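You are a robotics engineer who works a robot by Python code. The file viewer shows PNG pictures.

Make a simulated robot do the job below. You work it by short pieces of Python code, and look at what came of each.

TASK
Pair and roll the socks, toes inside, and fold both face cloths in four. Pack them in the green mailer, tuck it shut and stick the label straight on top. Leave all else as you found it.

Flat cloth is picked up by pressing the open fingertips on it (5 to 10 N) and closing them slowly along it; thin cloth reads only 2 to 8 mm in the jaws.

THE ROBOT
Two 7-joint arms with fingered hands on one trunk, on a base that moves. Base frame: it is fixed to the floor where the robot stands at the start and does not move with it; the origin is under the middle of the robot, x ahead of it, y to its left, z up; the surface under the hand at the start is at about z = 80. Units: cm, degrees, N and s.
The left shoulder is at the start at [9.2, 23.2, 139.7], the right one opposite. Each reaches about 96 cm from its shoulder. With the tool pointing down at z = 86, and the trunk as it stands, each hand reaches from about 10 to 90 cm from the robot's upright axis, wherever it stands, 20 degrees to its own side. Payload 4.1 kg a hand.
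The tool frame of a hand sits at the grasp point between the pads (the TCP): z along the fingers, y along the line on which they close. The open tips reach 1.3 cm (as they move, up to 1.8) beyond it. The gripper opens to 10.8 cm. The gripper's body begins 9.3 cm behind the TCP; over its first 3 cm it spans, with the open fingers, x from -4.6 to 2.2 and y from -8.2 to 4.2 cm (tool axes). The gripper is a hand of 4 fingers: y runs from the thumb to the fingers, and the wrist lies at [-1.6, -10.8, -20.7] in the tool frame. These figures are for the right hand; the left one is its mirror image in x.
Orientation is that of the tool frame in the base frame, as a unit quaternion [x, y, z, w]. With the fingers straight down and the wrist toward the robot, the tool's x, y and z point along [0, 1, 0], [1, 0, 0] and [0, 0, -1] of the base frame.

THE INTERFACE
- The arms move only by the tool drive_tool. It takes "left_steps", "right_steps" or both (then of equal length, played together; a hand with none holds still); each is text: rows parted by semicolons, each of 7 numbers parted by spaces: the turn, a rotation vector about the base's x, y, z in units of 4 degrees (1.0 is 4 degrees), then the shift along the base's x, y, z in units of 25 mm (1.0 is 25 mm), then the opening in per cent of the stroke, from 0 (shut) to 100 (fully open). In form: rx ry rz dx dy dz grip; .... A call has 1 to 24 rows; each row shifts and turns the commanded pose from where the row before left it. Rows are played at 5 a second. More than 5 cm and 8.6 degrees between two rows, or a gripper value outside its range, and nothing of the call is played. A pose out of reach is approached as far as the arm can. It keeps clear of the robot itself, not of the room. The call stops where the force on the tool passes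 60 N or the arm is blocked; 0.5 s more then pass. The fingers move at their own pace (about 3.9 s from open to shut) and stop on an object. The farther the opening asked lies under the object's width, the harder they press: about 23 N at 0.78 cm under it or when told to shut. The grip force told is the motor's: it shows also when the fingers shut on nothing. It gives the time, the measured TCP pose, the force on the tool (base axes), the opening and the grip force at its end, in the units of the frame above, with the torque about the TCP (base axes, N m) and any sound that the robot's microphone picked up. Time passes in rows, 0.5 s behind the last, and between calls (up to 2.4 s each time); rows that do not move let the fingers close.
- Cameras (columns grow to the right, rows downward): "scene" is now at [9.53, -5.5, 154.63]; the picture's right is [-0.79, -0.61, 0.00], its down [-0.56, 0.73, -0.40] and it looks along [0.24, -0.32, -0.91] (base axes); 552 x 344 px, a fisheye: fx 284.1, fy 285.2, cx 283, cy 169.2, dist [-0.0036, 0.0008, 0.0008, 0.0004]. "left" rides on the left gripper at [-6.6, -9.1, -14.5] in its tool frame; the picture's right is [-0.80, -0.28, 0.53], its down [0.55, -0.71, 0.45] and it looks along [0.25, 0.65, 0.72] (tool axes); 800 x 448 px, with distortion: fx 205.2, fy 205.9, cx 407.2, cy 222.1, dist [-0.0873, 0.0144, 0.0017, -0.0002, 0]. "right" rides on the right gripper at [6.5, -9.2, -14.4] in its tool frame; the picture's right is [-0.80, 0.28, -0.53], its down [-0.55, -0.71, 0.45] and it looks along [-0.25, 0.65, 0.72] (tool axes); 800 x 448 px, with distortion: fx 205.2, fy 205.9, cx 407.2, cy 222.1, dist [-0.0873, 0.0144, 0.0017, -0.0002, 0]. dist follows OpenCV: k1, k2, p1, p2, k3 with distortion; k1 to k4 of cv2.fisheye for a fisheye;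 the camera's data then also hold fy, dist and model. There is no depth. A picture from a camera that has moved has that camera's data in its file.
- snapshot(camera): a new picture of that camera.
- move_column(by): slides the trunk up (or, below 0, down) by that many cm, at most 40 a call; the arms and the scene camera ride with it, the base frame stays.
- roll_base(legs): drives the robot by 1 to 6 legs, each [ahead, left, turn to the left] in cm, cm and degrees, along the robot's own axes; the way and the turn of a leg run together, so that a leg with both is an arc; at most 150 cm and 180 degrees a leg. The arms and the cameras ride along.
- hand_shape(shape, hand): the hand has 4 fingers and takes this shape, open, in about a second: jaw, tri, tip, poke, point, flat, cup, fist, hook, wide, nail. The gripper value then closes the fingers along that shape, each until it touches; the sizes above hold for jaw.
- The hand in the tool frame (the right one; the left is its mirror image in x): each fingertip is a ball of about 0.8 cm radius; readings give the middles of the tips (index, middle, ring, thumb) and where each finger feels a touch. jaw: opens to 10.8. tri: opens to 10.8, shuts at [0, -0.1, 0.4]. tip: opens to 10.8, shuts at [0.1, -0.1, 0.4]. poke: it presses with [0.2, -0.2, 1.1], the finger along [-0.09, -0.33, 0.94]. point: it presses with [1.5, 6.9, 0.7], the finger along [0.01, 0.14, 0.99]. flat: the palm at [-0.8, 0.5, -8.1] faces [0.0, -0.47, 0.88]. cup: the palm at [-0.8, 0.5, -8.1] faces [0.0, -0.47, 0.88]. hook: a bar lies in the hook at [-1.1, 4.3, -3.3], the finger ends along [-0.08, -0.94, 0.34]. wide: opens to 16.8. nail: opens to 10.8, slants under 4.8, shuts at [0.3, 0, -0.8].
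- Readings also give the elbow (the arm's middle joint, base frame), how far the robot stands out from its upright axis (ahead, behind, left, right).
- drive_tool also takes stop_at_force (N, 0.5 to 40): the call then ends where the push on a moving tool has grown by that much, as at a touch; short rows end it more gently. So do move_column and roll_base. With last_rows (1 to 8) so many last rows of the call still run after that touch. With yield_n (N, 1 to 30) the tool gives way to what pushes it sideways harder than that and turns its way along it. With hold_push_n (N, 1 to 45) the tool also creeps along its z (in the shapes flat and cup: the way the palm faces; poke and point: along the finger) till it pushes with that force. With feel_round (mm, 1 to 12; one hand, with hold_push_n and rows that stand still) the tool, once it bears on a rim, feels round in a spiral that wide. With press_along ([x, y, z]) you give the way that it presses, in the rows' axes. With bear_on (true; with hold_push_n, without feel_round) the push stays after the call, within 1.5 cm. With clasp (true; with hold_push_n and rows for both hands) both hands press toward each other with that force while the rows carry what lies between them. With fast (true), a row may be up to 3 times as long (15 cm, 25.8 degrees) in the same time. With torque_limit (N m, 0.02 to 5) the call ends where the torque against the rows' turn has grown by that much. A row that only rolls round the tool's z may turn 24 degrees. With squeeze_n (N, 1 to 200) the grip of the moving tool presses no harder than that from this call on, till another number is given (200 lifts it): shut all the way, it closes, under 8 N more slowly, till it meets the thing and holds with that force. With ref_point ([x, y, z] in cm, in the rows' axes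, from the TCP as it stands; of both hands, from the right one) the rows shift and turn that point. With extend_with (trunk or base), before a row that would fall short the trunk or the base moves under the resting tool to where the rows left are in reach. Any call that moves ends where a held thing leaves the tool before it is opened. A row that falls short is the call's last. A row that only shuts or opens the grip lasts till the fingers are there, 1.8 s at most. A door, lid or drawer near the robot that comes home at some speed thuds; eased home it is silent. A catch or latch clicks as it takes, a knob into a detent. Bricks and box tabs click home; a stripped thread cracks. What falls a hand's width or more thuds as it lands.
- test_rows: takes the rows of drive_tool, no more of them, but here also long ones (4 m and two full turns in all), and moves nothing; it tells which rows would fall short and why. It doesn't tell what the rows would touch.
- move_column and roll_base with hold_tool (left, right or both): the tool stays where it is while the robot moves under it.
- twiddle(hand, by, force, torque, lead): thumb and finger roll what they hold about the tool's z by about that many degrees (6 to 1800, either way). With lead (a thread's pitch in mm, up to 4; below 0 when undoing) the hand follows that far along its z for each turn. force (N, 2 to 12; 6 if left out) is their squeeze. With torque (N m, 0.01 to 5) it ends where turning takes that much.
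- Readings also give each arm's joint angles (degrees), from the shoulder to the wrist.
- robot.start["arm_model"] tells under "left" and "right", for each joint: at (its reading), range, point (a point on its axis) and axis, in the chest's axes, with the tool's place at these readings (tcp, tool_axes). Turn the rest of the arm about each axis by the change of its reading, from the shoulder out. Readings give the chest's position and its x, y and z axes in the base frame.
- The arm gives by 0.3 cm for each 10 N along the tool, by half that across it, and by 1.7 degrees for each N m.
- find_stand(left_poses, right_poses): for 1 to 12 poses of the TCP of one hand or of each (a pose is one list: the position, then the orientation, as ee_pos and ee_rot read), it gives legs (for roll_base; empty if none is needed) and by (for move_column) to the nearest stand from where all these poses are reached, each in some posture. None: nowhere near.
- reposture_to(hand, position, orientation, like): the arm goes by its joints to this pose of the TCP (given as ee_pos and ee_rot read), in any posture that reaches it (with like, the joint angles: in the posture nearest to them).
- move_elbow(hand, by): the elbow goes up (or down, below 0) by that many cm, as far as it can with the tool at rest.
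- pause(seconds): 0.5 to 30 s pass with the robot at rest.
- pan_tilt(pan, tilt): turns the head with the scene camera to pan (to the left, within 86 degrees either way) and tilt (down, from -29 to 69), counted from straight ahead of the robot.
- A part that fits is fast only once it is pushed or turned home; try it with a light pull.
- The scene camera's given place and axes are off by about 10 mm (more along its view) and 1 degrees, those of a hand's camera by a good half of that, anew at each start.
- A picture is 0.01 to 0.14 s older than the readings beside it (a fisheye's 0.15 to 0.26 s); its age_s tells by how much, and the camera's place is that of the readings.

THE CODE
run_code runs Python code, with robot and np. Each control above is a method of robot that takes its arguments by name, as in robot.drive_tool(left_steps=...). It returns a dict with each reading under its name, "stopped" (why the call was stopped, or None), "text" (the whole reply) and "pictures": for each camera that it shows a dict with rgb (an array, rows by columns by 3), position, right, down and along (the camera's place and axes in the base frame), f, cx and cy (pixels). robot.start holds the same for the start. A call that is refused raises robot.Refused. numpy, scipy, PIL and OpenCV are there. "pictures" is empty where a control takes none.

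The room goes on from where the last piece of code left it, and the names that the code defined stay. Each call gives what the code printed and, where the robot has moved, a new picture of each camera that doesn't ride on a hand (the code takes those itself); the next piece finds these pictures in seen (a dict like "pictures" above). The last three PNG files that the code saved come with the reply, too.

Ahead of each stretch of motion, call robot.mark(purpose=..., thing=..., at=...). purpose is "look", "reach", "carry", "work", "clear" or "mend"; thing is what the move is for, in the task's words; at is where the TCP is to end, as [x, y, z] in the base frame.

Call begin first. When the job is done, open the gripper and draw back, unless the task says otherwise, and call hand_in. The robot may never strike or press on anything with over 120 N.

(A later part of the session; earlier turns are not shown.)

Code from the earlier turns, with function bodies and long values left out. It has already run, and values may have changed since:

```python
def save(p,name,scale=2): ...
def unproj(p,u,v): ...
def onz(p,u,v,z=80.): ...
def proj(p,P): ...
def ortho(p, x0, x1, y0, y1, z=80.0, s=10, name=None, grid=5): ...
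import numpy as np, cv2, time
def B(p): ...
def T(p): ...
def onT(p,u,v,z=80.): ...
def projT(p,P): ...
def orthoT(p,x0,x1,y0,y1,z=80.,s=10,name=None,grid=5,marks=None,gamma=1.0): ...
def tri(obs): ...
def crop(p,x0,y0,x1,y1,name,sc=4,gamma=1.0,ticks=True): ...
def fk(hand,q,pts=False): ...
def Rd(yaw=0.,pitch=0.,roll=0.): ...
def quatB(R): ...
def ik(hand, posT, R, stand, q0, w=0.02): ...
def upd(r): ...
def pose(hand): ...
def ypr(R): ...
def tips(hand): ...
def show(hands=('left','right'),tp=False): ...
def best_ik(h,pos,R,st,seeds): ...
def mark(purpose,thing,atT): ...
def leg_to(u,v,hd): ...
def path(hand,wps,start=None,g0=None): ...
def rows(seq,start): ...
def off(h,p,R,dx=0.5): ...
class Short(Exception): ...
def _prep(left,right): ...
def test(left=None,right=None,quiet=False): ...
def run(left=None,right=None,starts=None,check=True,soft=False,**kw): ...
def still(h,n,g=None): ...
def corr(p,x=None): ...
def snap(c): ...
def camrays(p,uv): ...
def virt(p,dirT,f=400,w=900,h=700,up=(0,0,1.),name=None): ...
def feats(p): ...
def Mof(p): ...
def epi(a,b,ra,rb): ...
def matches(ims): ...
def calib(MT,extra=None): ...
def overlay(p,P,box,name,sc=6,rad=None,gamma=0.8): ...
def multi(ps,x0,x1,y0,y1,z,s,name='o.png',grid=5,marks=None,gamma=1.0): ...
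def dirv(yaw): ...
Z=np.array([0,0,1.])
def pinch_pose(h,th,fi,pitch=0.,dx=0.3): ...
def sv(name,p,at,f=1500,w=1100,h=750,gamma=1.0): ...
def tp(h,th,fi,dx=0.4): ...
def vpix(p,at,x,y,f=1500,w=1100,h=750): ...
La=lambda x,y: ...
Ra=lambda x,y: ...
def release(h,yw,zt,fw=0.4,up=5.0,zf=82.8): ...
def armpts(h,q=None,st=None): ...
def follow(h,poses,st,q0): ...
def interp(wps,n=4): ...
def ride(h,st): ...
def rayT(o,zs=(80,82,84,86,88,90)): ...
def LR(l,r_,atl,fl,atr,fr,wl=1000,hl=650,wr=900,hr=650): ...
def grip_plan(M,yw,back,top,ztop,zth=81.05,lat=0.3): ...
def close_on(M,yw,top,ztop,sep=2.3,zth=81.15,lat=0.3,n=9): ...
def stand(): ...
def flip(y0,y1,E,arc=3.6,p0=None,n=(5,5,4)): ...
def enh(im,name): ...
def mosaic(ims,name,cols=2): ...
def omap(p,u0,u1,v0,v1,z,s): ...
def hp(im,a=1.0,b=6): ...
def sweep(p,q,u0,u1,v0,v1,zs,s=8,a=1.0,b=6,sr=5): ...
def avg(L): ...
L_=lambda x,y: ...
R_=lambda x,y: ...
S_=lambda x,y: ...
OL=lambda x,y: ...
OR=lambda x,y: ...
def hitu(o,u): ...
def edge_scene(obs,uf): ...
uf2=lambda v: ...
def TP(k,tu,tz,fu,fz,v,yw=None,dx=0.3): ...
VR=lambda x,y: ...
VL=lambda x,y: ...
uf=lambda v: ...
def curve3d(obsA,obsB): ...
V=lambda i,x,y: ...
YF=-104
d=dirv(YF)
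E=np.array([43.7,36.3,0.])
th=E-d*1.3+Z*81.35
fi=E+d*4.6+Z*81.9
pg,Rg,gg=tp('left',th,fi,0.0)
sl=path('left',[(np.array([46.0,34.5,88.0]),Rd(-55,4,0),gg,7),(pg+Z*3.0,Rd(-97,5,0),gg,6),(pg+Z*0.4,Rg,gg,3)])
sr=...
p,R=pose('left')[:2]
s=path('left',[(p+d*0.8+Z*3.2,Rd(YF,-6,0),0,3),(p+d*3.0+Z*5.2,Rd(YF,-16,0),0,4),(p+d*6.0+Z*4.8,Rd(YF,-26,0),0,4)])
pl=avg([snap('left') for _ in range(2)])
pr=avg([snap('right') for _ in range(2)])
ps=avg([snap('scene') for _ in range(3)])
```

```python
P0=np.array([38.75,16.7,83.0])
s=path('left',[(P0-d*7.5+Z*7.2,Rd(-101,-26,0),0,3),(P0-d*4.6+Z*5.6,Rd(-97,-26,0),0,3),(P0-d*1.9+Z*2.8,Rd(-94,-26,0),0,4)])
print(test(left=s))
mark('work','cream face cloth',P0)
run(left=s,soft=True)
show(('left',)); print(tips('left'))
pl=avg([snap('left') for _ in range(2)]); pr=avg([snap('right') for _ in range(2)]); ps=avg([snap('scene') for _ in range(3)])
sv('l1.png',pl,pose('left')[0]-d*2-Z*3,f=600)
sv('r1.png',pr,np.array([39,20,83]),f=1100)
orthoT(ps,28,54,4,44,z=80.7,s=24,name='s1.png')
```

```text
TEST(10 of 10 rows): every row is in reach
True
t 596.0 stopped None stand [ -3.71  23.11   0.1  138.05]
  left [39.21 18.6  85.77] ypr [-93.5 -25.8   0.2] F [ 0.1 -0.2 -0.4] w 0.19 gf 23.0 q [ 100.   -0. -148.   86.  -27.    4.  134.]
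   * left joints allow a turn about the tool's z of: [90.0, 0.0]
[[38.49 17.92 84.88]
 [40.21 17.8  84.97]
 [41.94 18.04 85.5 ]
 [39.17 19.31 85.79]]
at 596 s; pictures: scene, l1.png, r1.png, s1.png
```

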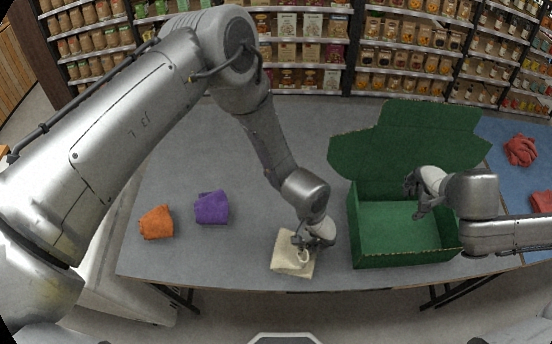

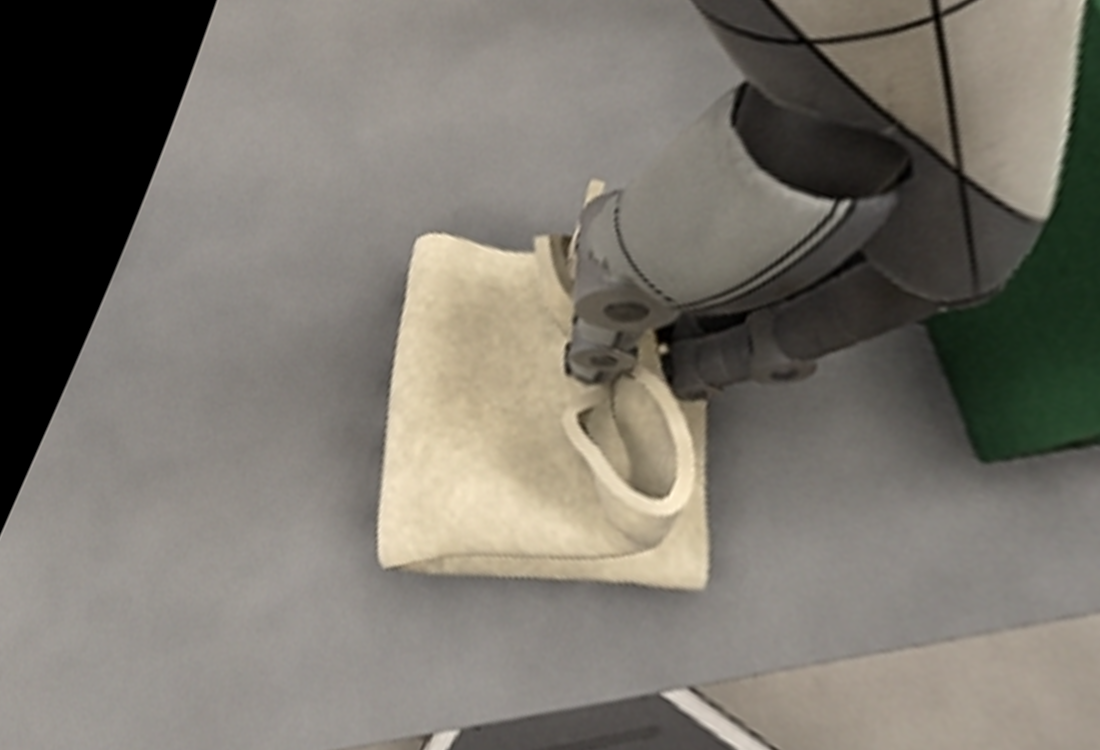

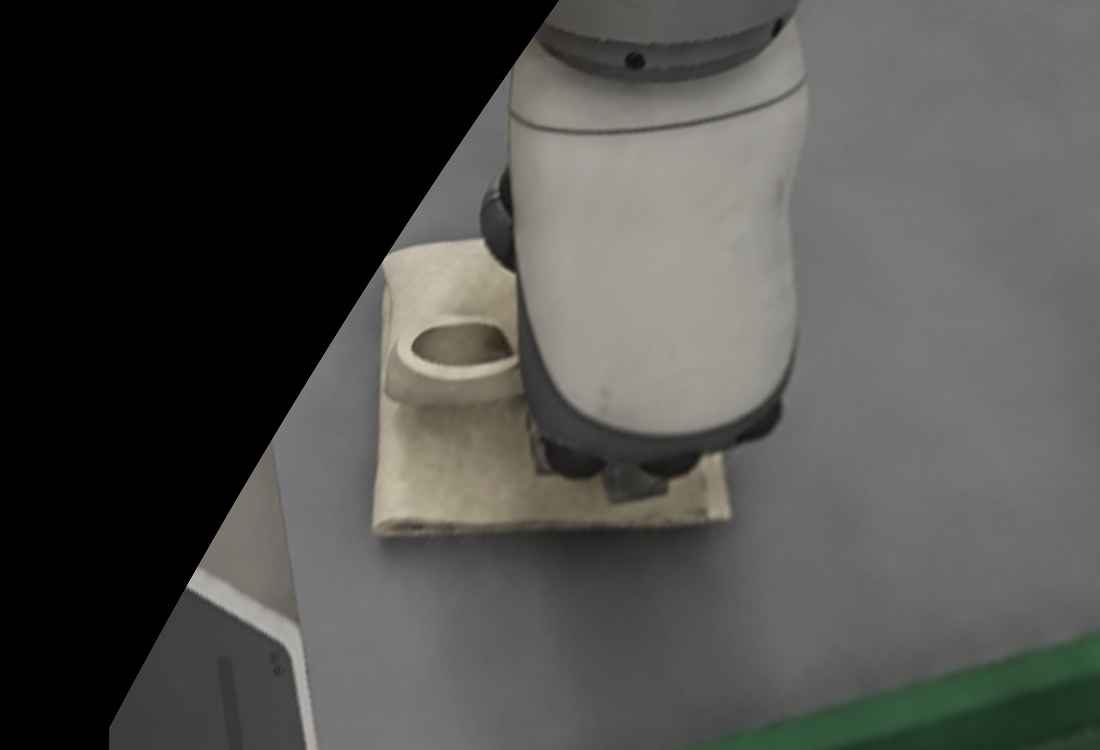

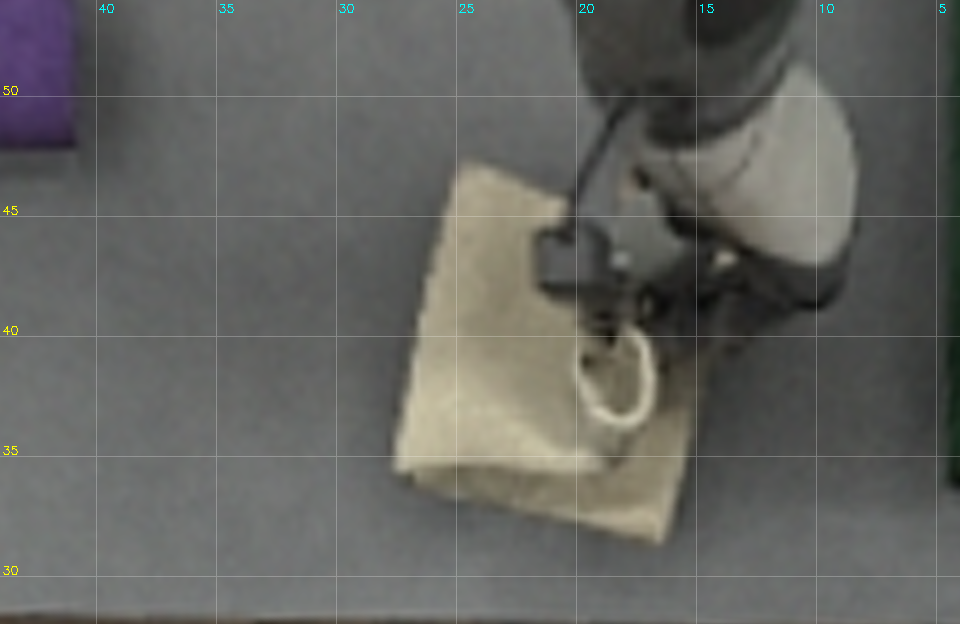

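```python
k='left'; yw=-101; d=dirv(yw)
P0=np.array([38.7,17.6,83.5]); R0=Rd(-99,-26,0)
w=[(P0,R0,0,3)]
th=P0-d*0.7
for a,zt,b,zf,n in [(0.3,83.3,2.0,82.6,3),(1.1,83.1,3.8,82.7,3),(2.3,83.0,5.2,83.0,3)]:
    tt=th+d*a; tt[2]=zt; ff=th+d*(1.3+b); ff[2]=zf
    p,R,g=tp(k,tt,ff,0.2); w.append((p,R,g,n)); print(p.round(1),ypr(R).round(1),round(g))
w.append((p+Z*1.6,R,g,2)); w.append((p-d*1.5+Z*6,Rd(yw,4,0),g,3))
s=path('left',w)
print(test(left=s))
mark('work','cream face cloth',P0)
run(left=s,soft=True)
show(('left',))
pl=avg([snap('left') for _ in range(2)]); pr=avg([snap('right') for _ in range(2)]); ps=avg([snap('scene') for _ in range(3)])
orthoT(pl,28,54,4,36,z=81.5,s=26,name='l1.png')
sv('r1.png',pr,np.array([39,20,82]),f=1300)
orthoT(ps,28,54,4,44,z=81.3,s=24,name='s1.png')
```

```text
[38.3 16.5 83.3] [-101.   -13.1    0. ] 15
[38.  15.2 83.3] [-101.    -5.7    0. ] 24
[37.8 14.  83.4] [-101.   -0.    0.] 25
TEST(17 of 17 rows): every row is in reach
True
t 599.9 stopped None stand [ -3.74  23.22   0.1  137.99]
  left [38.09 15.45 89.44] ypr [-101.2    4.1    0.2] F [-1.5 -0.  -0.2] w 2.58 gf 0.2 q [  75.   27. -117.   91.  -44.    8.  107.]
   * left joints allow a turn about the tool's z of: [200.0, -160.0]
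at 600 s; pictures: scene, l1.png, r1.png, s1.png
```

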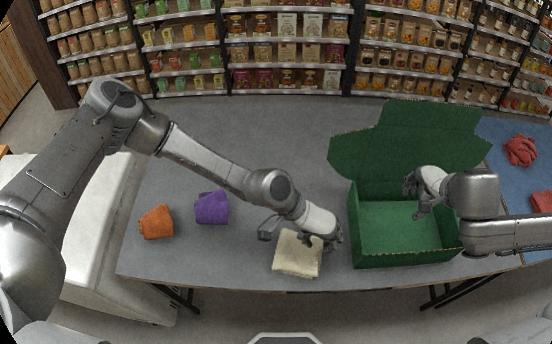

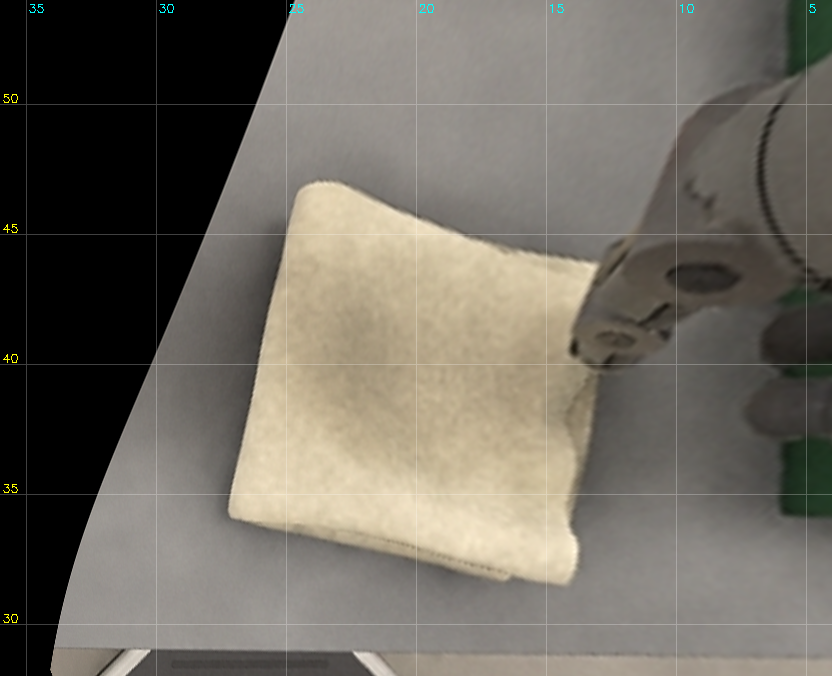

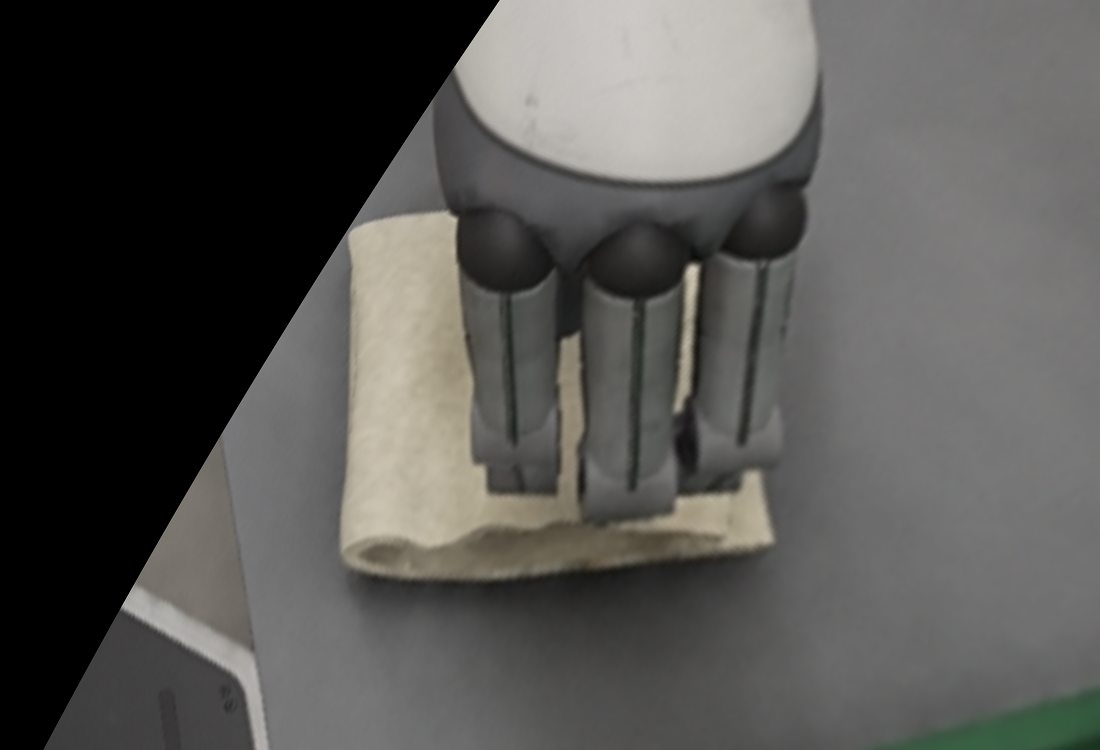

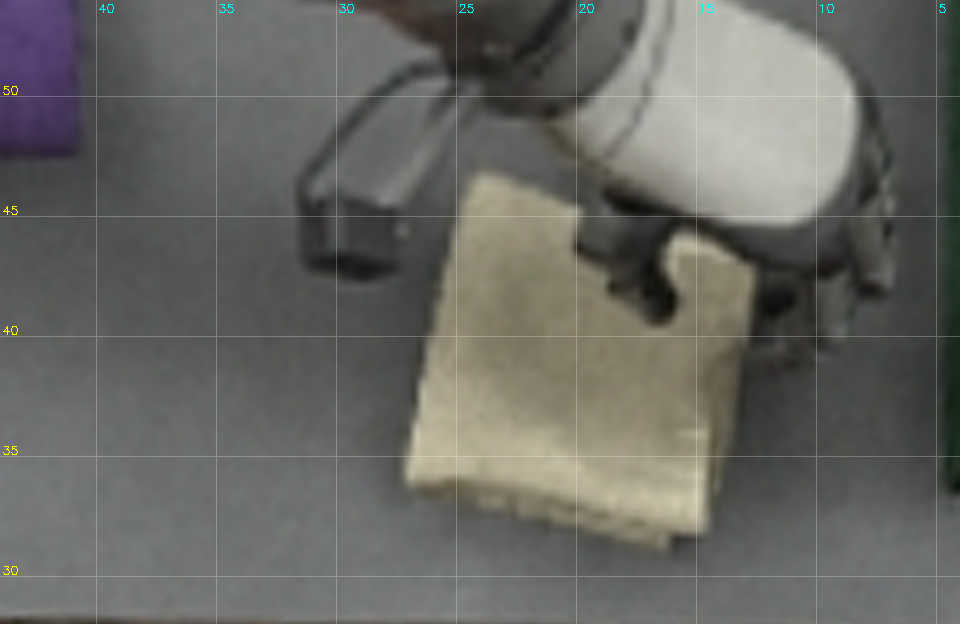

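```python
from PIL import Image
pr=avg([snap('right') for _ in range(4)]); ps=avg([snap('scene') for _ in range(4)])
PR1=pr; PS1=ps
Image.fromarray(pr['rgb']).resize((1600,896),Image.LANCZOS).save('r0.png')
sv('r1.png',pr,np.array([50,-11,88]),f=520,w=1200,h=900,gamma=0.7)
sv('s1.png',ps,np.array([50,-11,98]),f=1100,w=1100,h=900,gamma=0.7)
print(T(pr['position']),T(ps['position']))
```

```text
[ 33.29   0.07 116.55] [  9.72  23.62 156.1 ]
at 600 s; pictures: r0.png, r1.png, s1.png
```

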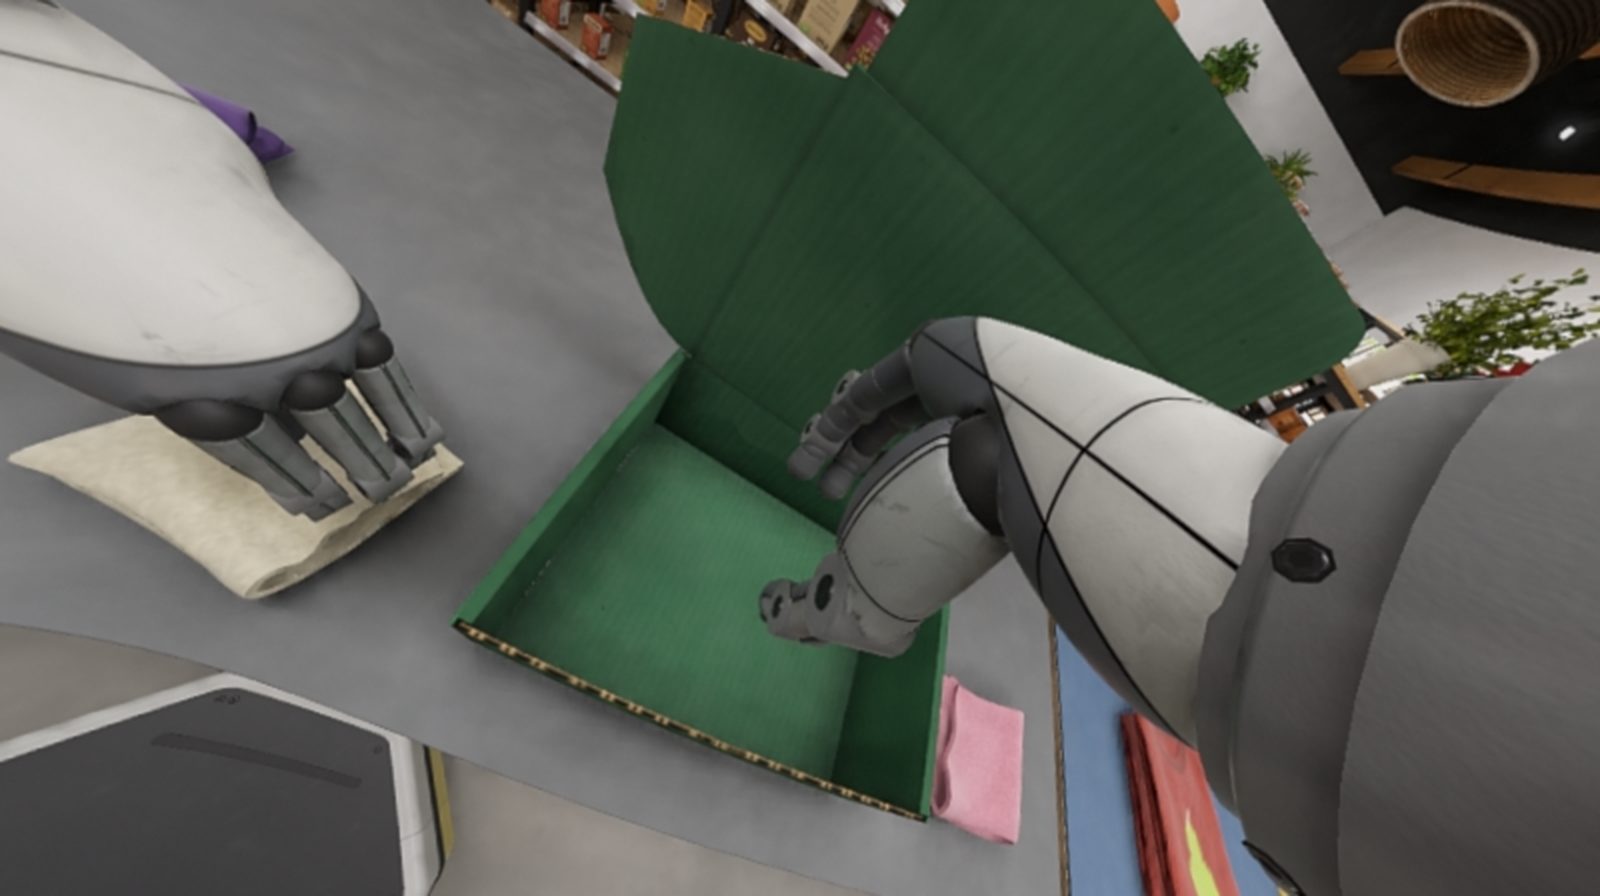

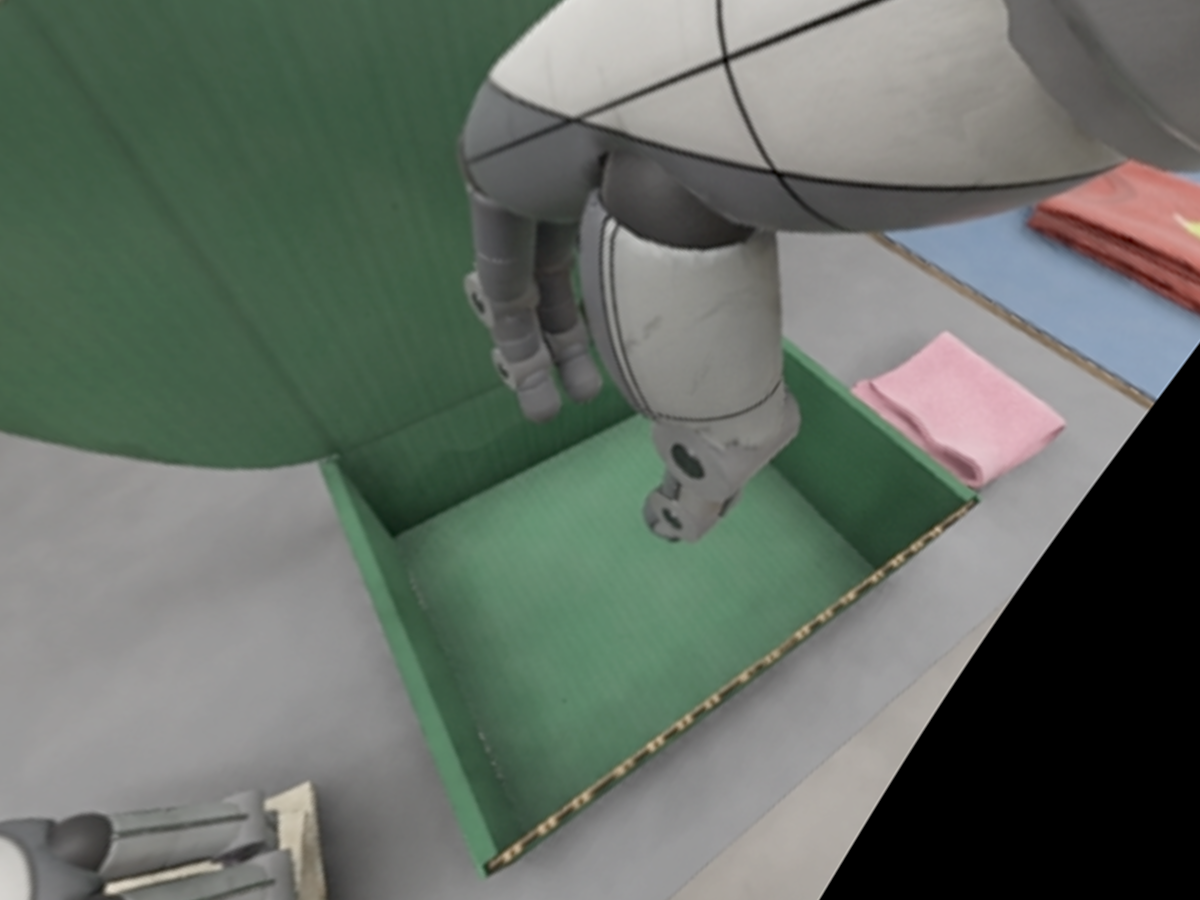

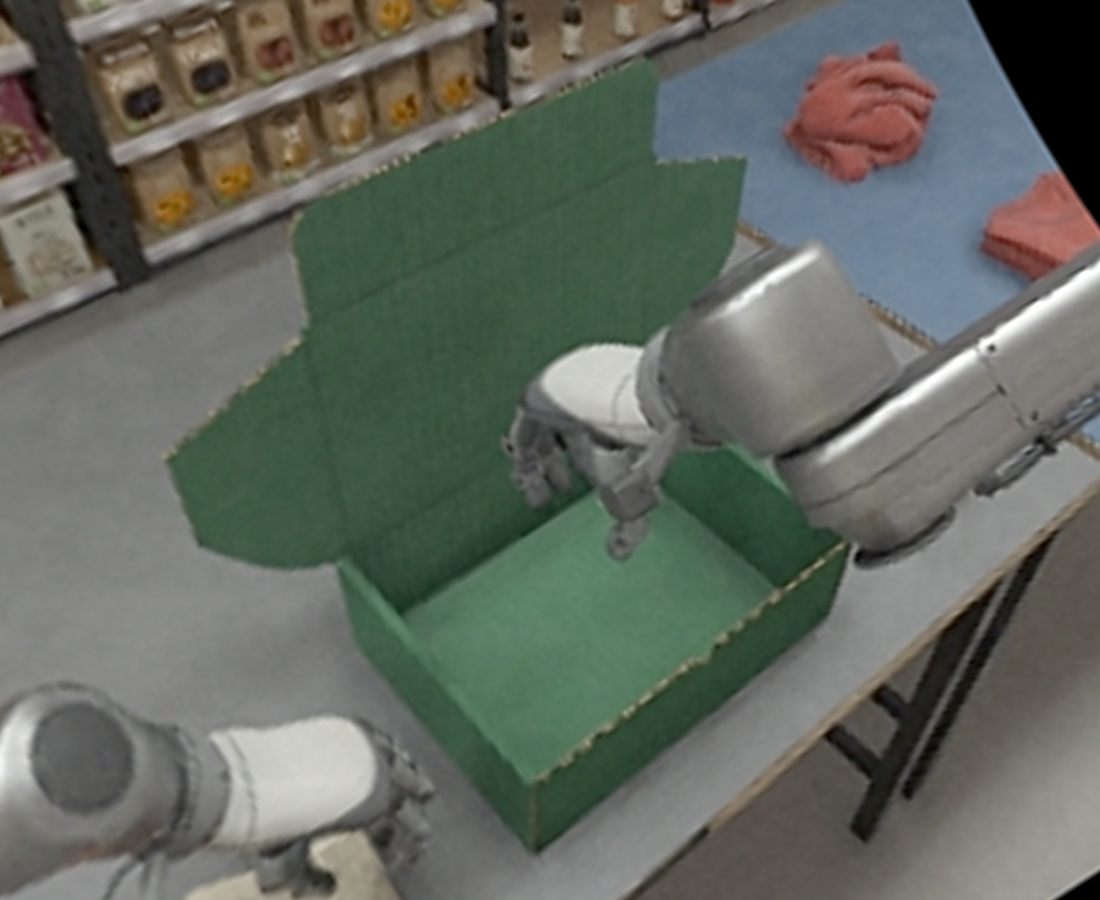

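```python
def rs(x,y): return vpix(PS1,np.array([50,-11,98]),x,y,f=1100,w=1100,h=900)
def r0(x,y): return ((x+0.5)/2-0.5,(y+0.5)/2-0.5)
print(rs(535,780))
pairs={'FL top outer':((533,783),(453,626)),'FR top outer':((849,543),(929,819)),'BL top outer':((336,563),(680,349)),'BL floor inner':((403,613),(657,423)),
'Lwing top tip':((165,459),(637,15)),'Lwing low tip':((198,544),(603,168)),'lid TL':((304,335),(857,68))}
for k,(a,b) in pairs.items():
    a=rs(*a); b=r0(*b)
    try: print(k,tri([(PS1,a[0],a[1]),(PR1,b[0],b[1])]))
    except Exception as e: print(k,e); print(tri([(PS1,a),(PR1,b)]))
orthoT(PR1,28,62,-32,10,z=91.1,s=26,name='r1.png',gamma=0.7)
orthoT(PR1,28,62,-32,10,z=80.4,s=26,name='r2.png',gamma=0.7)
```

```text
'along': array([ 0.57, -0.24, -0.79]), 'f': 284.1, 'cx': 283.0, 'cy': 169.2, 'fy': 285.2, 'dist': array([-0.,  0.,  0.,  0.]), 'model': 'fisheye', 'age_s': 0.219, 'rgb': array([[[  2,   2,   2],
        [  2,   1,   0],
        [  1,   2,   0],
        ...,
        [ 95,  81,  63],
        [135, 112,  84],
        [141, 114,  79]],

       [[  0,   0,   1],
        [  2,   1,   1],
        [  1,   2,   2],
        ...,
        [ 30,  22,  12],
        [ 34,  20,   4],
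        [103,  84,  62]],

       [[  0,   2,   1],
        [  1,   2,   1],
        [  0,   1,   1],
        ...,
        [ 28,  26,  21],
        [ 30,  24,  16],
        [ 30,  23,  13]],

       ...,

       [[  0,   0,   0],
        [  3,   1,   2],
        [  1,   0,   2],
        ...,
        [152, 155, 154],
        [156, 157, 156],
        [ 11,  13,  14]],

       [[  1,   0,   0],
        [  2,   2,   2],
        [  2,   1,   1],
        ...,
        [148, 150, 150],
        [159, 161, 161],
        [  8,  11,  12]],

       [[  0,   0,   0],
        [  1,   0,   0],
        [  1,   1,   1],
        ...,
        [153, 154, 155],
        [ 15,  15,  16],
        [  0,   0,   0]]], shape=(344, 552, 3), dtype=uint8), 'cam': 'scene', 'state': {'stopped': None, 'text': "clock: 599.9\nleft_ee_pos: [41.09, -1.16, 89.44]\nleft_ee_rot: [0.953, -0.3, -0.009, 0.035]\nleft_wrist_force: [-1.4, 0.6, -0.2]\nleft_torque: [-0.14, -0.18, -0.04]\nleft_width: 2.58\nleft_grasp_force: 0.2\nleft_shape: jaw\nleft_fingertips: [[-0.91, 2.09, 0.46], [0.97, 2.11, 0.37], [2.82, 2.18, 0.14], [0.1, -2.27, 0.33]]\nleft_joint angles: [74.7, 26.9, -117.3, 91.2, -44.2, 8.3, 107.4]\nleft_elbow: [59.5, 32.8, 129.7]\nright_ee_pos: [36.11, -22.37, 101.96]\nright_ee_rot: [0.838, 0.545, 0.0, -0.002]\nright_wrist_force: [-1.0, 0.3, -0.5]\nright_torque: [0.17, -0.06, -0.19]\nright_width: 4.77\nright_grasp_force: 0.1\nright_shape: jaw\nright_fingertips: [[0.91, 3.01, 0.35], [-0.92, 3.18, 0.37], [-2.84, 3.17, -0.01], [-0.33, -3.26, 0.36]]\nright_joint angles: [34.0, 80.1, -76.1, 141.4, 10.2, -65.5, 92.3]\nright_elbow: [0.1, -39.8, 132.5]\nleft joints allow a turn about the tool's z of: [200.0, -160.0]\ntrunk travel left (down, up): [-88.6, 5.4]\nrobot x, y, heading: [5.56, 23.0, -23.6]\nstands out: [55.0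, 29.0, 38.0, 67.0]\nchest position: [5.91, 22.76, 137.99]\nchest axes: [[0.9171, -0.3988, -0.0034], [0.3988, 0.9171, 0.0012], [0.0027, -0.0025, 1.0]]\nhead pan, tilt: [0.0, 52.1]", 'clock': 599.9, 'left_ee_pos': [41.09, -1.16, 89.44], 'left_ee_rot': [0.953, -0.3, -0.009, 0.035], 'left_wrist_force': [-1.4, 0.6, -0.2], 'left_torque': [-0.14, -0.18, -0.04], 'left_width': 2.58, 'left_grasp_force': 0.2, 'left_shape': 'jaw', 'left_fingertips': [[-0.91, 2.09, 0.46], [0.97, 2.11, 0.37], [2.82, 2.18, 0.14], [0.1, -2.27, 0.33]], 'left_joint angles': [74.7, 26.9, -117.3, 91.2, -44.2, 8.3, 107.4], 'left_elbow': [59.5, 32.8, 129.7], 'right_ee_pos': [36.11, -22.37, 101.96], 'right_ee_rot': [0.838, 0.545, 0.0, -0.002], 'right_wrist_force': [-1.0, 0.3, -0.5], 'right_torque': [0.17, -0.06, -0.19], 'right_width': 4.77, 'right_grasp_force': 0.1, 'right_shape': 'jaw', 'right_fingertips': [[0.91, 3.01, 0.35], [-0.92, 3.18, 0.37], [-2.84, 3.17, -0.01], [-0.33, -3.26, 0.36]], 'right_joint angles': [34.0, 80.1, -76.1, 141.4, 10.2, -65.5, 92.3], 'right_elbow': [0.1, -39.8, 132.5], "left joints allow a turn about the tool's z of": [200.0, -160.0], 'trunk travel left (down, up)': [-88.6, 5.4], 'robot x, y, heading': [5.56, 23.0, -23.6], 'stands out': [55.0, 29.0, 38.0, 67.0], 'chest position': [5.91, 22.76, 137.99], 'chest axes': [[0.9171, -0.3988, -0.0034], [0.3988, 0.9171, 0.0012], [0.0027, -0.0025, 1.0]], 'head pan, tilt': [0.0, 52.1], 'pictures': {}}, 'raw': {'position': array([ 18.29,  17.36, 157.13]), 'right': array([-0.4 , -0.92, -0.  ]), 'down': array([-0.72,  0.32, -0.61]), 'along': array([ 0.56, -0.24, -0.79]), 'f': 284.1, 'cx': 283.0, 'cy': 169.2, 'fy': 285.2, 'dist': array([-0.,  0.,  0.,  0.]), 'model': 'fisheye', 'age_s': 0.219, 'rgb': array([[[  3,   2,   3],
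        [  0,   0,   1],
        [  0,   0,   0],
        ...,
        [ 92,  78,  61],
        [135, 112,  83],
        [143, 119,  82]],

       [[  0,   0,   2],
        [  0,   0,   1],
        [  0,   1,   3],
        ...,
        [ 30,  23,  12],
        [ 34,  21,   3],
        [102,  84,  62]],

       [[  2,   4,   2],
        [  0,   1,   2],
        [  1,   3,   3],
        ...,
        [ 29,  27,  22],
        [ 32,  27,  19],
        [ 34,  26,  15]],

       ...,

       [[  0,   0,   0],
        [  1,   0,   0],
        [  1,   0,   0],
        ...,
        [153, 156, 155],
        [158, 159, 157],
        [ 14,  17,  16]],

       [[  4,   1,   2],
        [  0,   0,   0],
        [  0,   0,   0],
        ...,
        [147, 150, 149],
        [160, 161, 160],
        [  5,   8,  10]],

       [[  0,   0,   0],
        [  2,   0,   0],
        [  0,   0,   0],
        ...,
        [150, 153, 151],
        [ 15,  16,  15],
        [  0,   0,   0]]], shape=(344, 552, 3), dtype=uint8), 'cam': 'scene', 'state': {'stopped': None, 'text': "clock: 599.9\nleft_ee_pos: [41.09, -1.16, 89.44]\nleft_ee_rot: [0.953, -0.3, -0.009, 0.035]\nleft_wrist_force: [-1.4, 0.6, -0.2]\nleft_torque: [-0.14, -0.18, -0.04]\nleft_width: 2.58\nleft_grasp_force: 0.2\nleft_shape: jaw\nleft_fingertips: [[-0.91, 2.09, 0.46], [0.97, 2.11, 0.37], [2.82, 2.18, 0.14], [0.1, -2.27, 0.33]]\nleft_joint angles: [74.7, 26.9, -117.3, 91.2, -44.2, 8.3, 107.4]\nleft_elbow: [59.5, 32.8, 129.7]\nright_ee_pos: [36.11, -22.37, 101.96]\nright_ee_rot: [0.838, 0.545, 0.0, -0.002]\nright_wrist_force: [-1.0, 0.3, -0.5]\nright_torque: [0.17, -0.06, -0.19]\nright_width: 4.77\nright_grasp_force: 0.1\nright_shape: jaw\nright_fingertips: [[0.91, 3.01, 0.35], [-0.92, 3.18, 0.37], [-2.84, 3.17, -0.01], [-0.33, -3.26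, 0.36]]\nright_joint angles: [34.0, 80.1, -76.1, 141.4, 10.2, -65.5, 92.3]\nright_elbow: [0.1, -39.8, 132.5]\nleft joints allow a turn about the tool's z of: [200.0, -160.0]\ntrunk travel left (down, up): [-88.6, 5.4]\nrobot x, y, heading: [5.56, 23.0, -23.6]\nstands out: [55.0, 29.0, 38.0, 67.0]\nchest position: [5.91, 22.76, 137.99]\nchest axes: [[0.9171, -0.3988, -0.0034], [0.3988, 0.9171, 0.0012], [0.0027, -0.0025, 1.0]]\nhead pan, tilt: [0.0, 52.1]", 'clock': 599.9, 'left_ee_pos': [41.09, -1.16, 89.44], 'left_ee_rot': [0.953, -0.3, -0.009, 0.035], 'left_wrist_force': [-1.4, 0.6, -0.2], 'left_torque': [-0.14, -0.18, -0.04], 'left_width': 2.58, 'left_grasp_force': 0.2, 'left_shape': 'jaw', 'left_fingertips': [[-0.91, 2.09, 0.46], [0.97, 2.11, 0.37], [2.82, 2.18, 0.14], [0.1, -2.27, 0.33]], 'left_joint angles': [74.7, 26.9, -117.3, 91.2, -44.2, 8.3, 107.4], 'left_elbow': [59.5, 32.8, 129.7], 'right_ee_pos': [36.11, -22.37, 101.96], 'right_ee_rot': [0.838, 0.545, 0.0, -0.002], 'right_wrist_force': [-1.0, 0.3, -0.5], 'right_torque': [0.17, -0.06, -0.19], 'right_width': 4.77, 'right_grasp_force': 0.1, 'right_shape': 'jaw', 'right_fingertips': [[0.91, 3.01, 0.35], [-0.92, 3.18, 0.37], [-2.84, 3.17, -0.01], [-0.33, -3.26, 0.36]], 'right_joint angles': [34.0, 80.1, -76.1, 141.4, 10.2, -65.5, 92.3], 'right_elbow': [0.1, -39.8, 132.5], "left joints allow a turn about the tool's z of": [200.0, -160.0], 'trunk travel left (down, up)': [-88.6, 5.4], 'robot x, y, heading': [5.56, 23.0, -23.6], 'stands out': [55.0, 29.0, 38.0, 67.0], 'chest position': [5.91, 22.76, 137.99], 'chest axes': [[0.9171, -0.3988, -0.0034], [0.3988, 0.9171, 0.0012], [0.0027, -0.0025, 1.0]], 'head pan, tilt': [0.0, 52.1], 'pictures': {}}}}, np.float64(363.91421024645325), np.float64(254.02028217017136))
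FL top outer float() argument must be a string or a real number, not 'dict'
Traceback (most recent call last):
  File "code181", line 9, in <module>
    except Exception as e: print(k,e); print(tri([(PS1,a),(PR1,b)]))
                                             ~~~^^^^^^^^^^^^^^^^^^^
ValueError: not enough values to unpack (expected 3, got 2)
at 600 s; pictures: none, as the robot has not moved
```

```python
for k,(a,b) in pairs.items():
    print(k,tri([rs(*a),(PR1,*r0(*b))]))
orthoT(PR1,28,62,-32,10,z=91.1,s=26,name='r1.png',gamma=0.7)
orthoT(PR1,28,62,-32,10,z=80.4,s=26,name='r2.png',gamma=0.7)
```

```text
FL top outer (array([33.93,  4.43, 91.75]), [0.17, 0.17])
FR top outer (array([ 33.74, -26.94,  89.89]), [0.15, 0.15])
BL top outer (array([55.99,  4.28, 91.75]), [0.03, 0.03])
BL floor inner (array([50.41,  2.52, 89.87]), [0.07, 0.07])
Lwing top tip (array([ 56.32,  12.84, 108.91]), [0.05, 0.05])
Lwing low tip (array([ 56.19,  12.85, 101.01]), [0.07, 0.07])
lid TL (array([ 55.92,   2.96, 113.01]), [0.02, 0.02])
at 600 s; pictures: r1.png, r2.png
```

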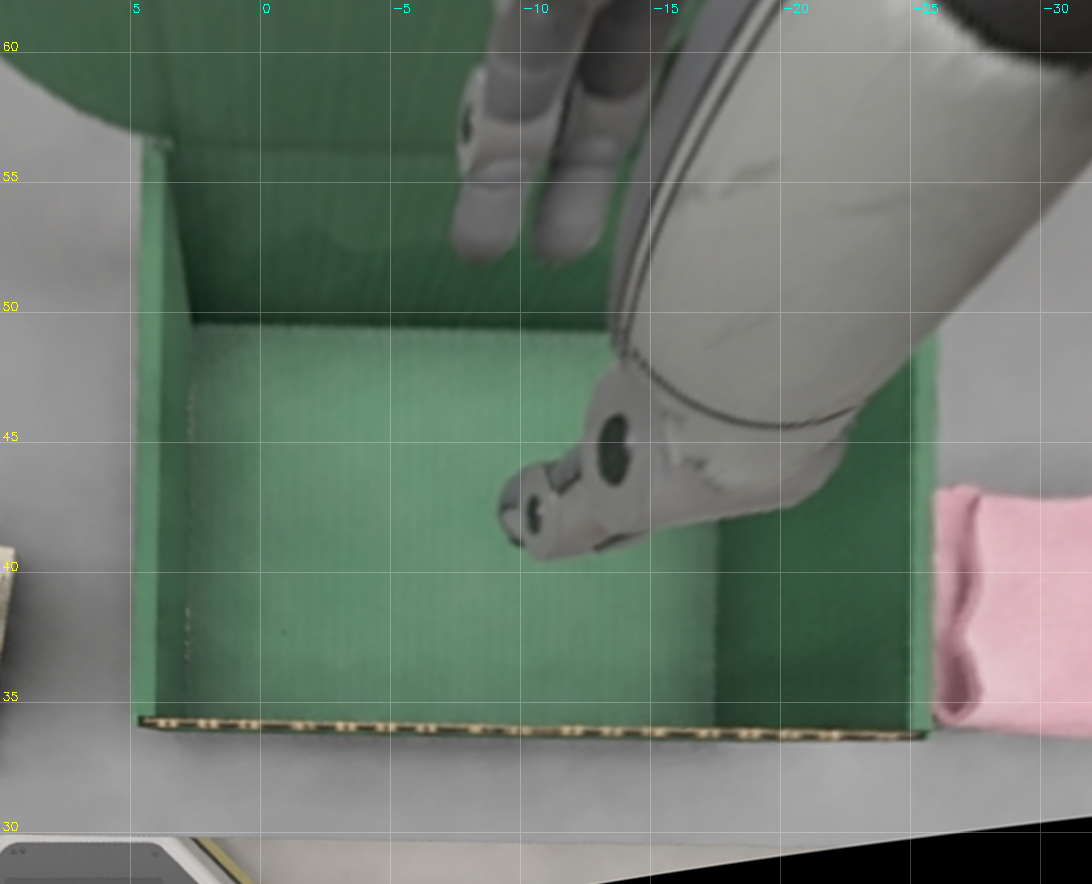

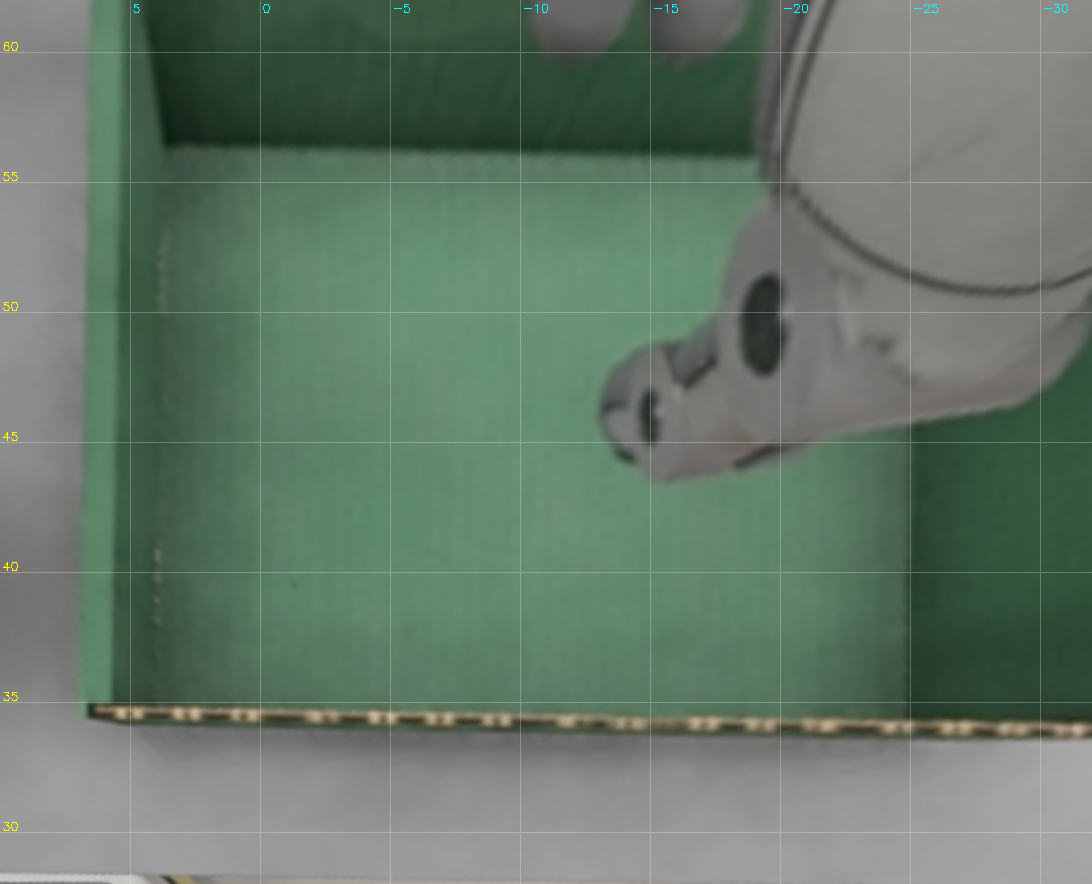

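```python
YC=-15; d=dirv(YC)
E=np.array([44.9,18.3,0.]); fi=E+d*1.2+Z*81.3; th=E-d*4.4+Z*82.6
pg,Rg,gg=tp('left',th,fi,0.0); print(pg,ypr(Rg),gg)
sl=path('left',[(np.array([41.0,18.0,89.0]),Rd(-58,-3,0),gg,6),(pg+Z*3.2,Rd(-22,-11,0),gg,5),(pg+Z*0.4,Rg,gg,3)])
print(test(left=sl))
mark('reach','cream face cloth',pg)
run(left=sl)
show(('left',)); print(tips('left'))
pl=avg([snap('left') for _ in range(3)]); pr=avg([snap('right') for _ in range(3)])
orthoT(pl,28,54,6,34,z=81.3,s=30,name='l1.png',marks=[t for t in tips('left')])
sv('r1.png',pr,np.array([41,19,82]),f=1400)
```

```text
[43.44 18.69 82.31] [-15.   -13.07   0.  ] 39.804749451128934
TEST(14 of 14 rows): every row is in reach
True
t 603.1 stopped None stand [ -3.72  23.13   0.1  138.02]
  left [43.4  18.66 82.68] ypr [-15.1 -13.1  -0.1] F [-1.2  2.2 -0.2] w 4.14 gf 0.1 q [  77.   16. -126.  100.   28.  -53.  124.]
   * left joints allow a turn about the tool's z of: [150.0, -110.0]
[[45.85 17.08 81.63]
 [46.32 18.97 81.56]
 [46.94 20.6  82.07]
 [40.65 19.58 83.06]]
at 603 s; pictures: scene, l1.png, r1.png
```

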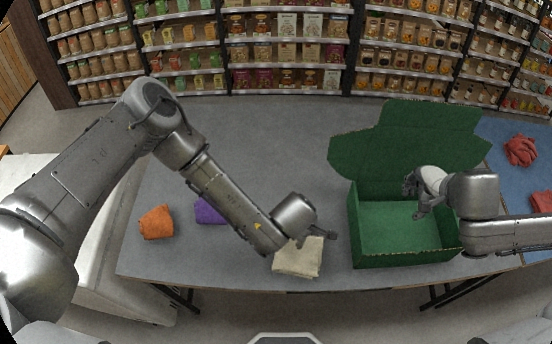

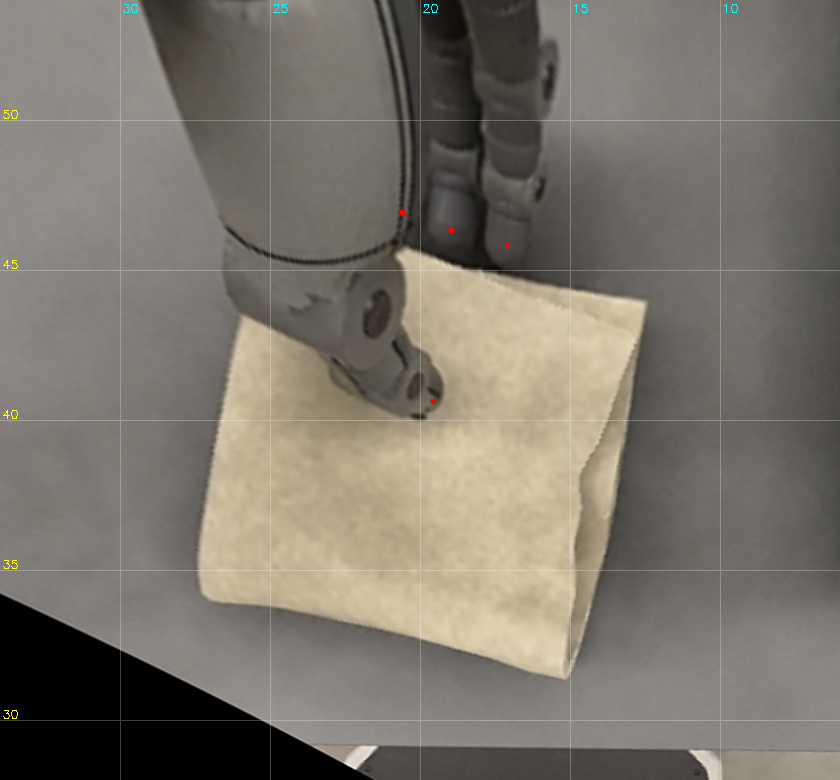

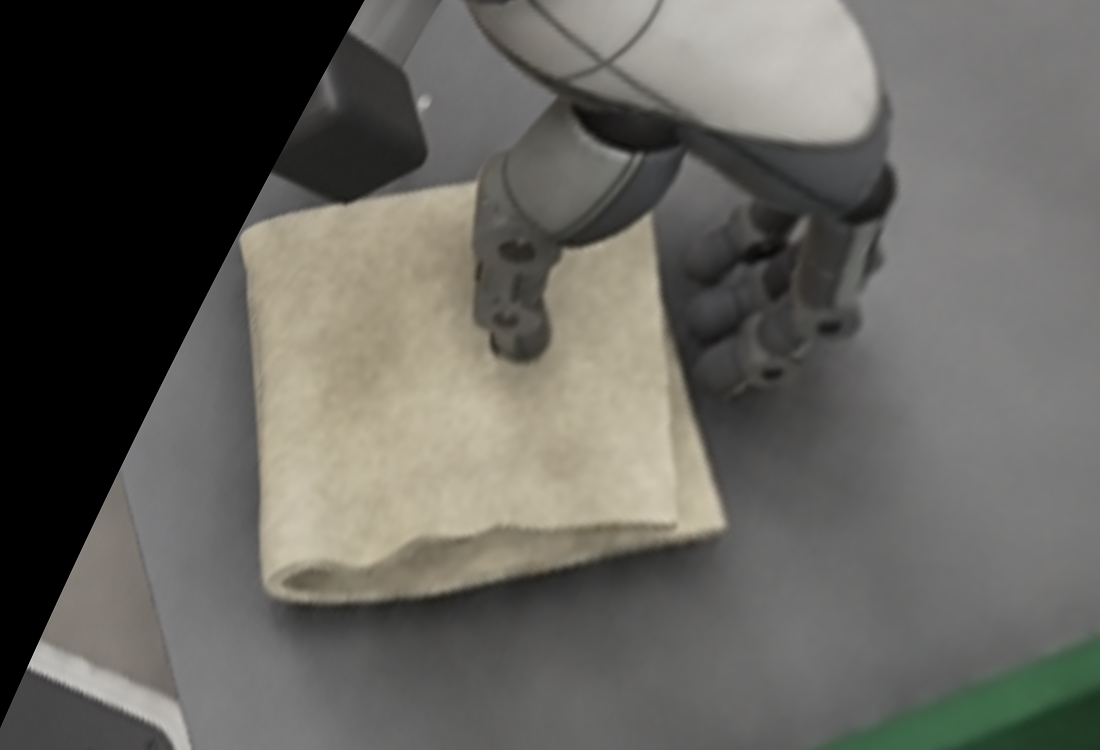

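```python
p,R=pose('left')[:2]
mark('reach','cream face cloth',pg)
run(left=path('left',[(pg+d*0.15+Z*(-0.2),Rg,None,2)]))
run(left=still('left',4),check=False,hold_push_n=6)
show(('left',)); print(tips('left'))
p,R=pose('left')[:2]
s=path('left',[(p-d*1.3,Rd(YC,-20,0),0,14),(None,None,0,2)])
run(left=s,check=False,hold_push_n=5)
show(('left',)); print(tips('left'))
p,R=pose('left')[:2]
s=path('left',[(p+Z*1.5,Rd(YC,-18,0),0,2),(p-d*1.0+Z*6.0,Rd(YC,-14,0),0,4)])
mark('carry','cream face cloth',np.array([47,-4.5,83]))
run(left=s,soft=True)
show(('left',))
pl=avg([snap('left') for _ in range(2)]); pr=avg([snap('right') for _ in range(2)])
sv('l1.png',pl,pose('left')[0]-d*2-Z*2,f=700)
sv('r1.png',pr,np.array([41,19,84]),f=1400)
```

```text
t 604.9 stopped None stand [ -3.76  23.16   0.1  138.03]
  left [43.59 18.62 81.9 ] ypr [-14.7 -12.8  -0.1] F [1.3 0.2 5.7] w 4.24 gf 0.1 q [  76.   15. -126.   98.   28.  -53.  124.]
   * left_mean force: [1.03, -0.53, 4.21]
   * left_touch: [[-0.94, 3.05, 1.31], -, -, -]
   * right_mean force: [-0.23, 1.35, -0.37]
   * left joints allow a turn about the tool's z of: [140.0, -120.0]
[[45.89 17.17 80.89]
 [46.51 18.95 80.79]
 [47.12 20.59 81.31]
 [40.77 19.69 82.28]]
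t 608.6 stopped None stand [ -3.75  23.14   0.1  138.02]
  left [42.43 18.96 81.86] ypr [-15.2 -19.9  -0.3] F [1.1 0.2 3.9] w 0.86 gf 23.1 q [  78.   15. -126.   98.   37.  -48.  118.]
   * left_mean force: [1.11, -0.44, 4.0]
   * right_mean force: [0.31, 1.29, -1.09]
   * left joints allow a turn about the tool's z of: [130.0, -110.0]
[[43.2  17.96 81.11]
 [43.75 19.63 80.99]
 [43.95 21.48 81.6 ]
 [41.61 19.08 81.84]]
t 611.1 stopped None stand [ -3.73  23.17   0.1  138.06]
  left [41.27 19.41 87.64] ypr [-14.8 -14.2  -0. ] F [-1.1 -0.  -1.7] w 0.78 gf 23.1 q [  81.   19. -124.  111.   30.  -57.  125.]
   * left joints allow a turn about the tool's z of: [220.0, -90.0]
at 611 s; pictures: scene, l1.png, r1.png
```

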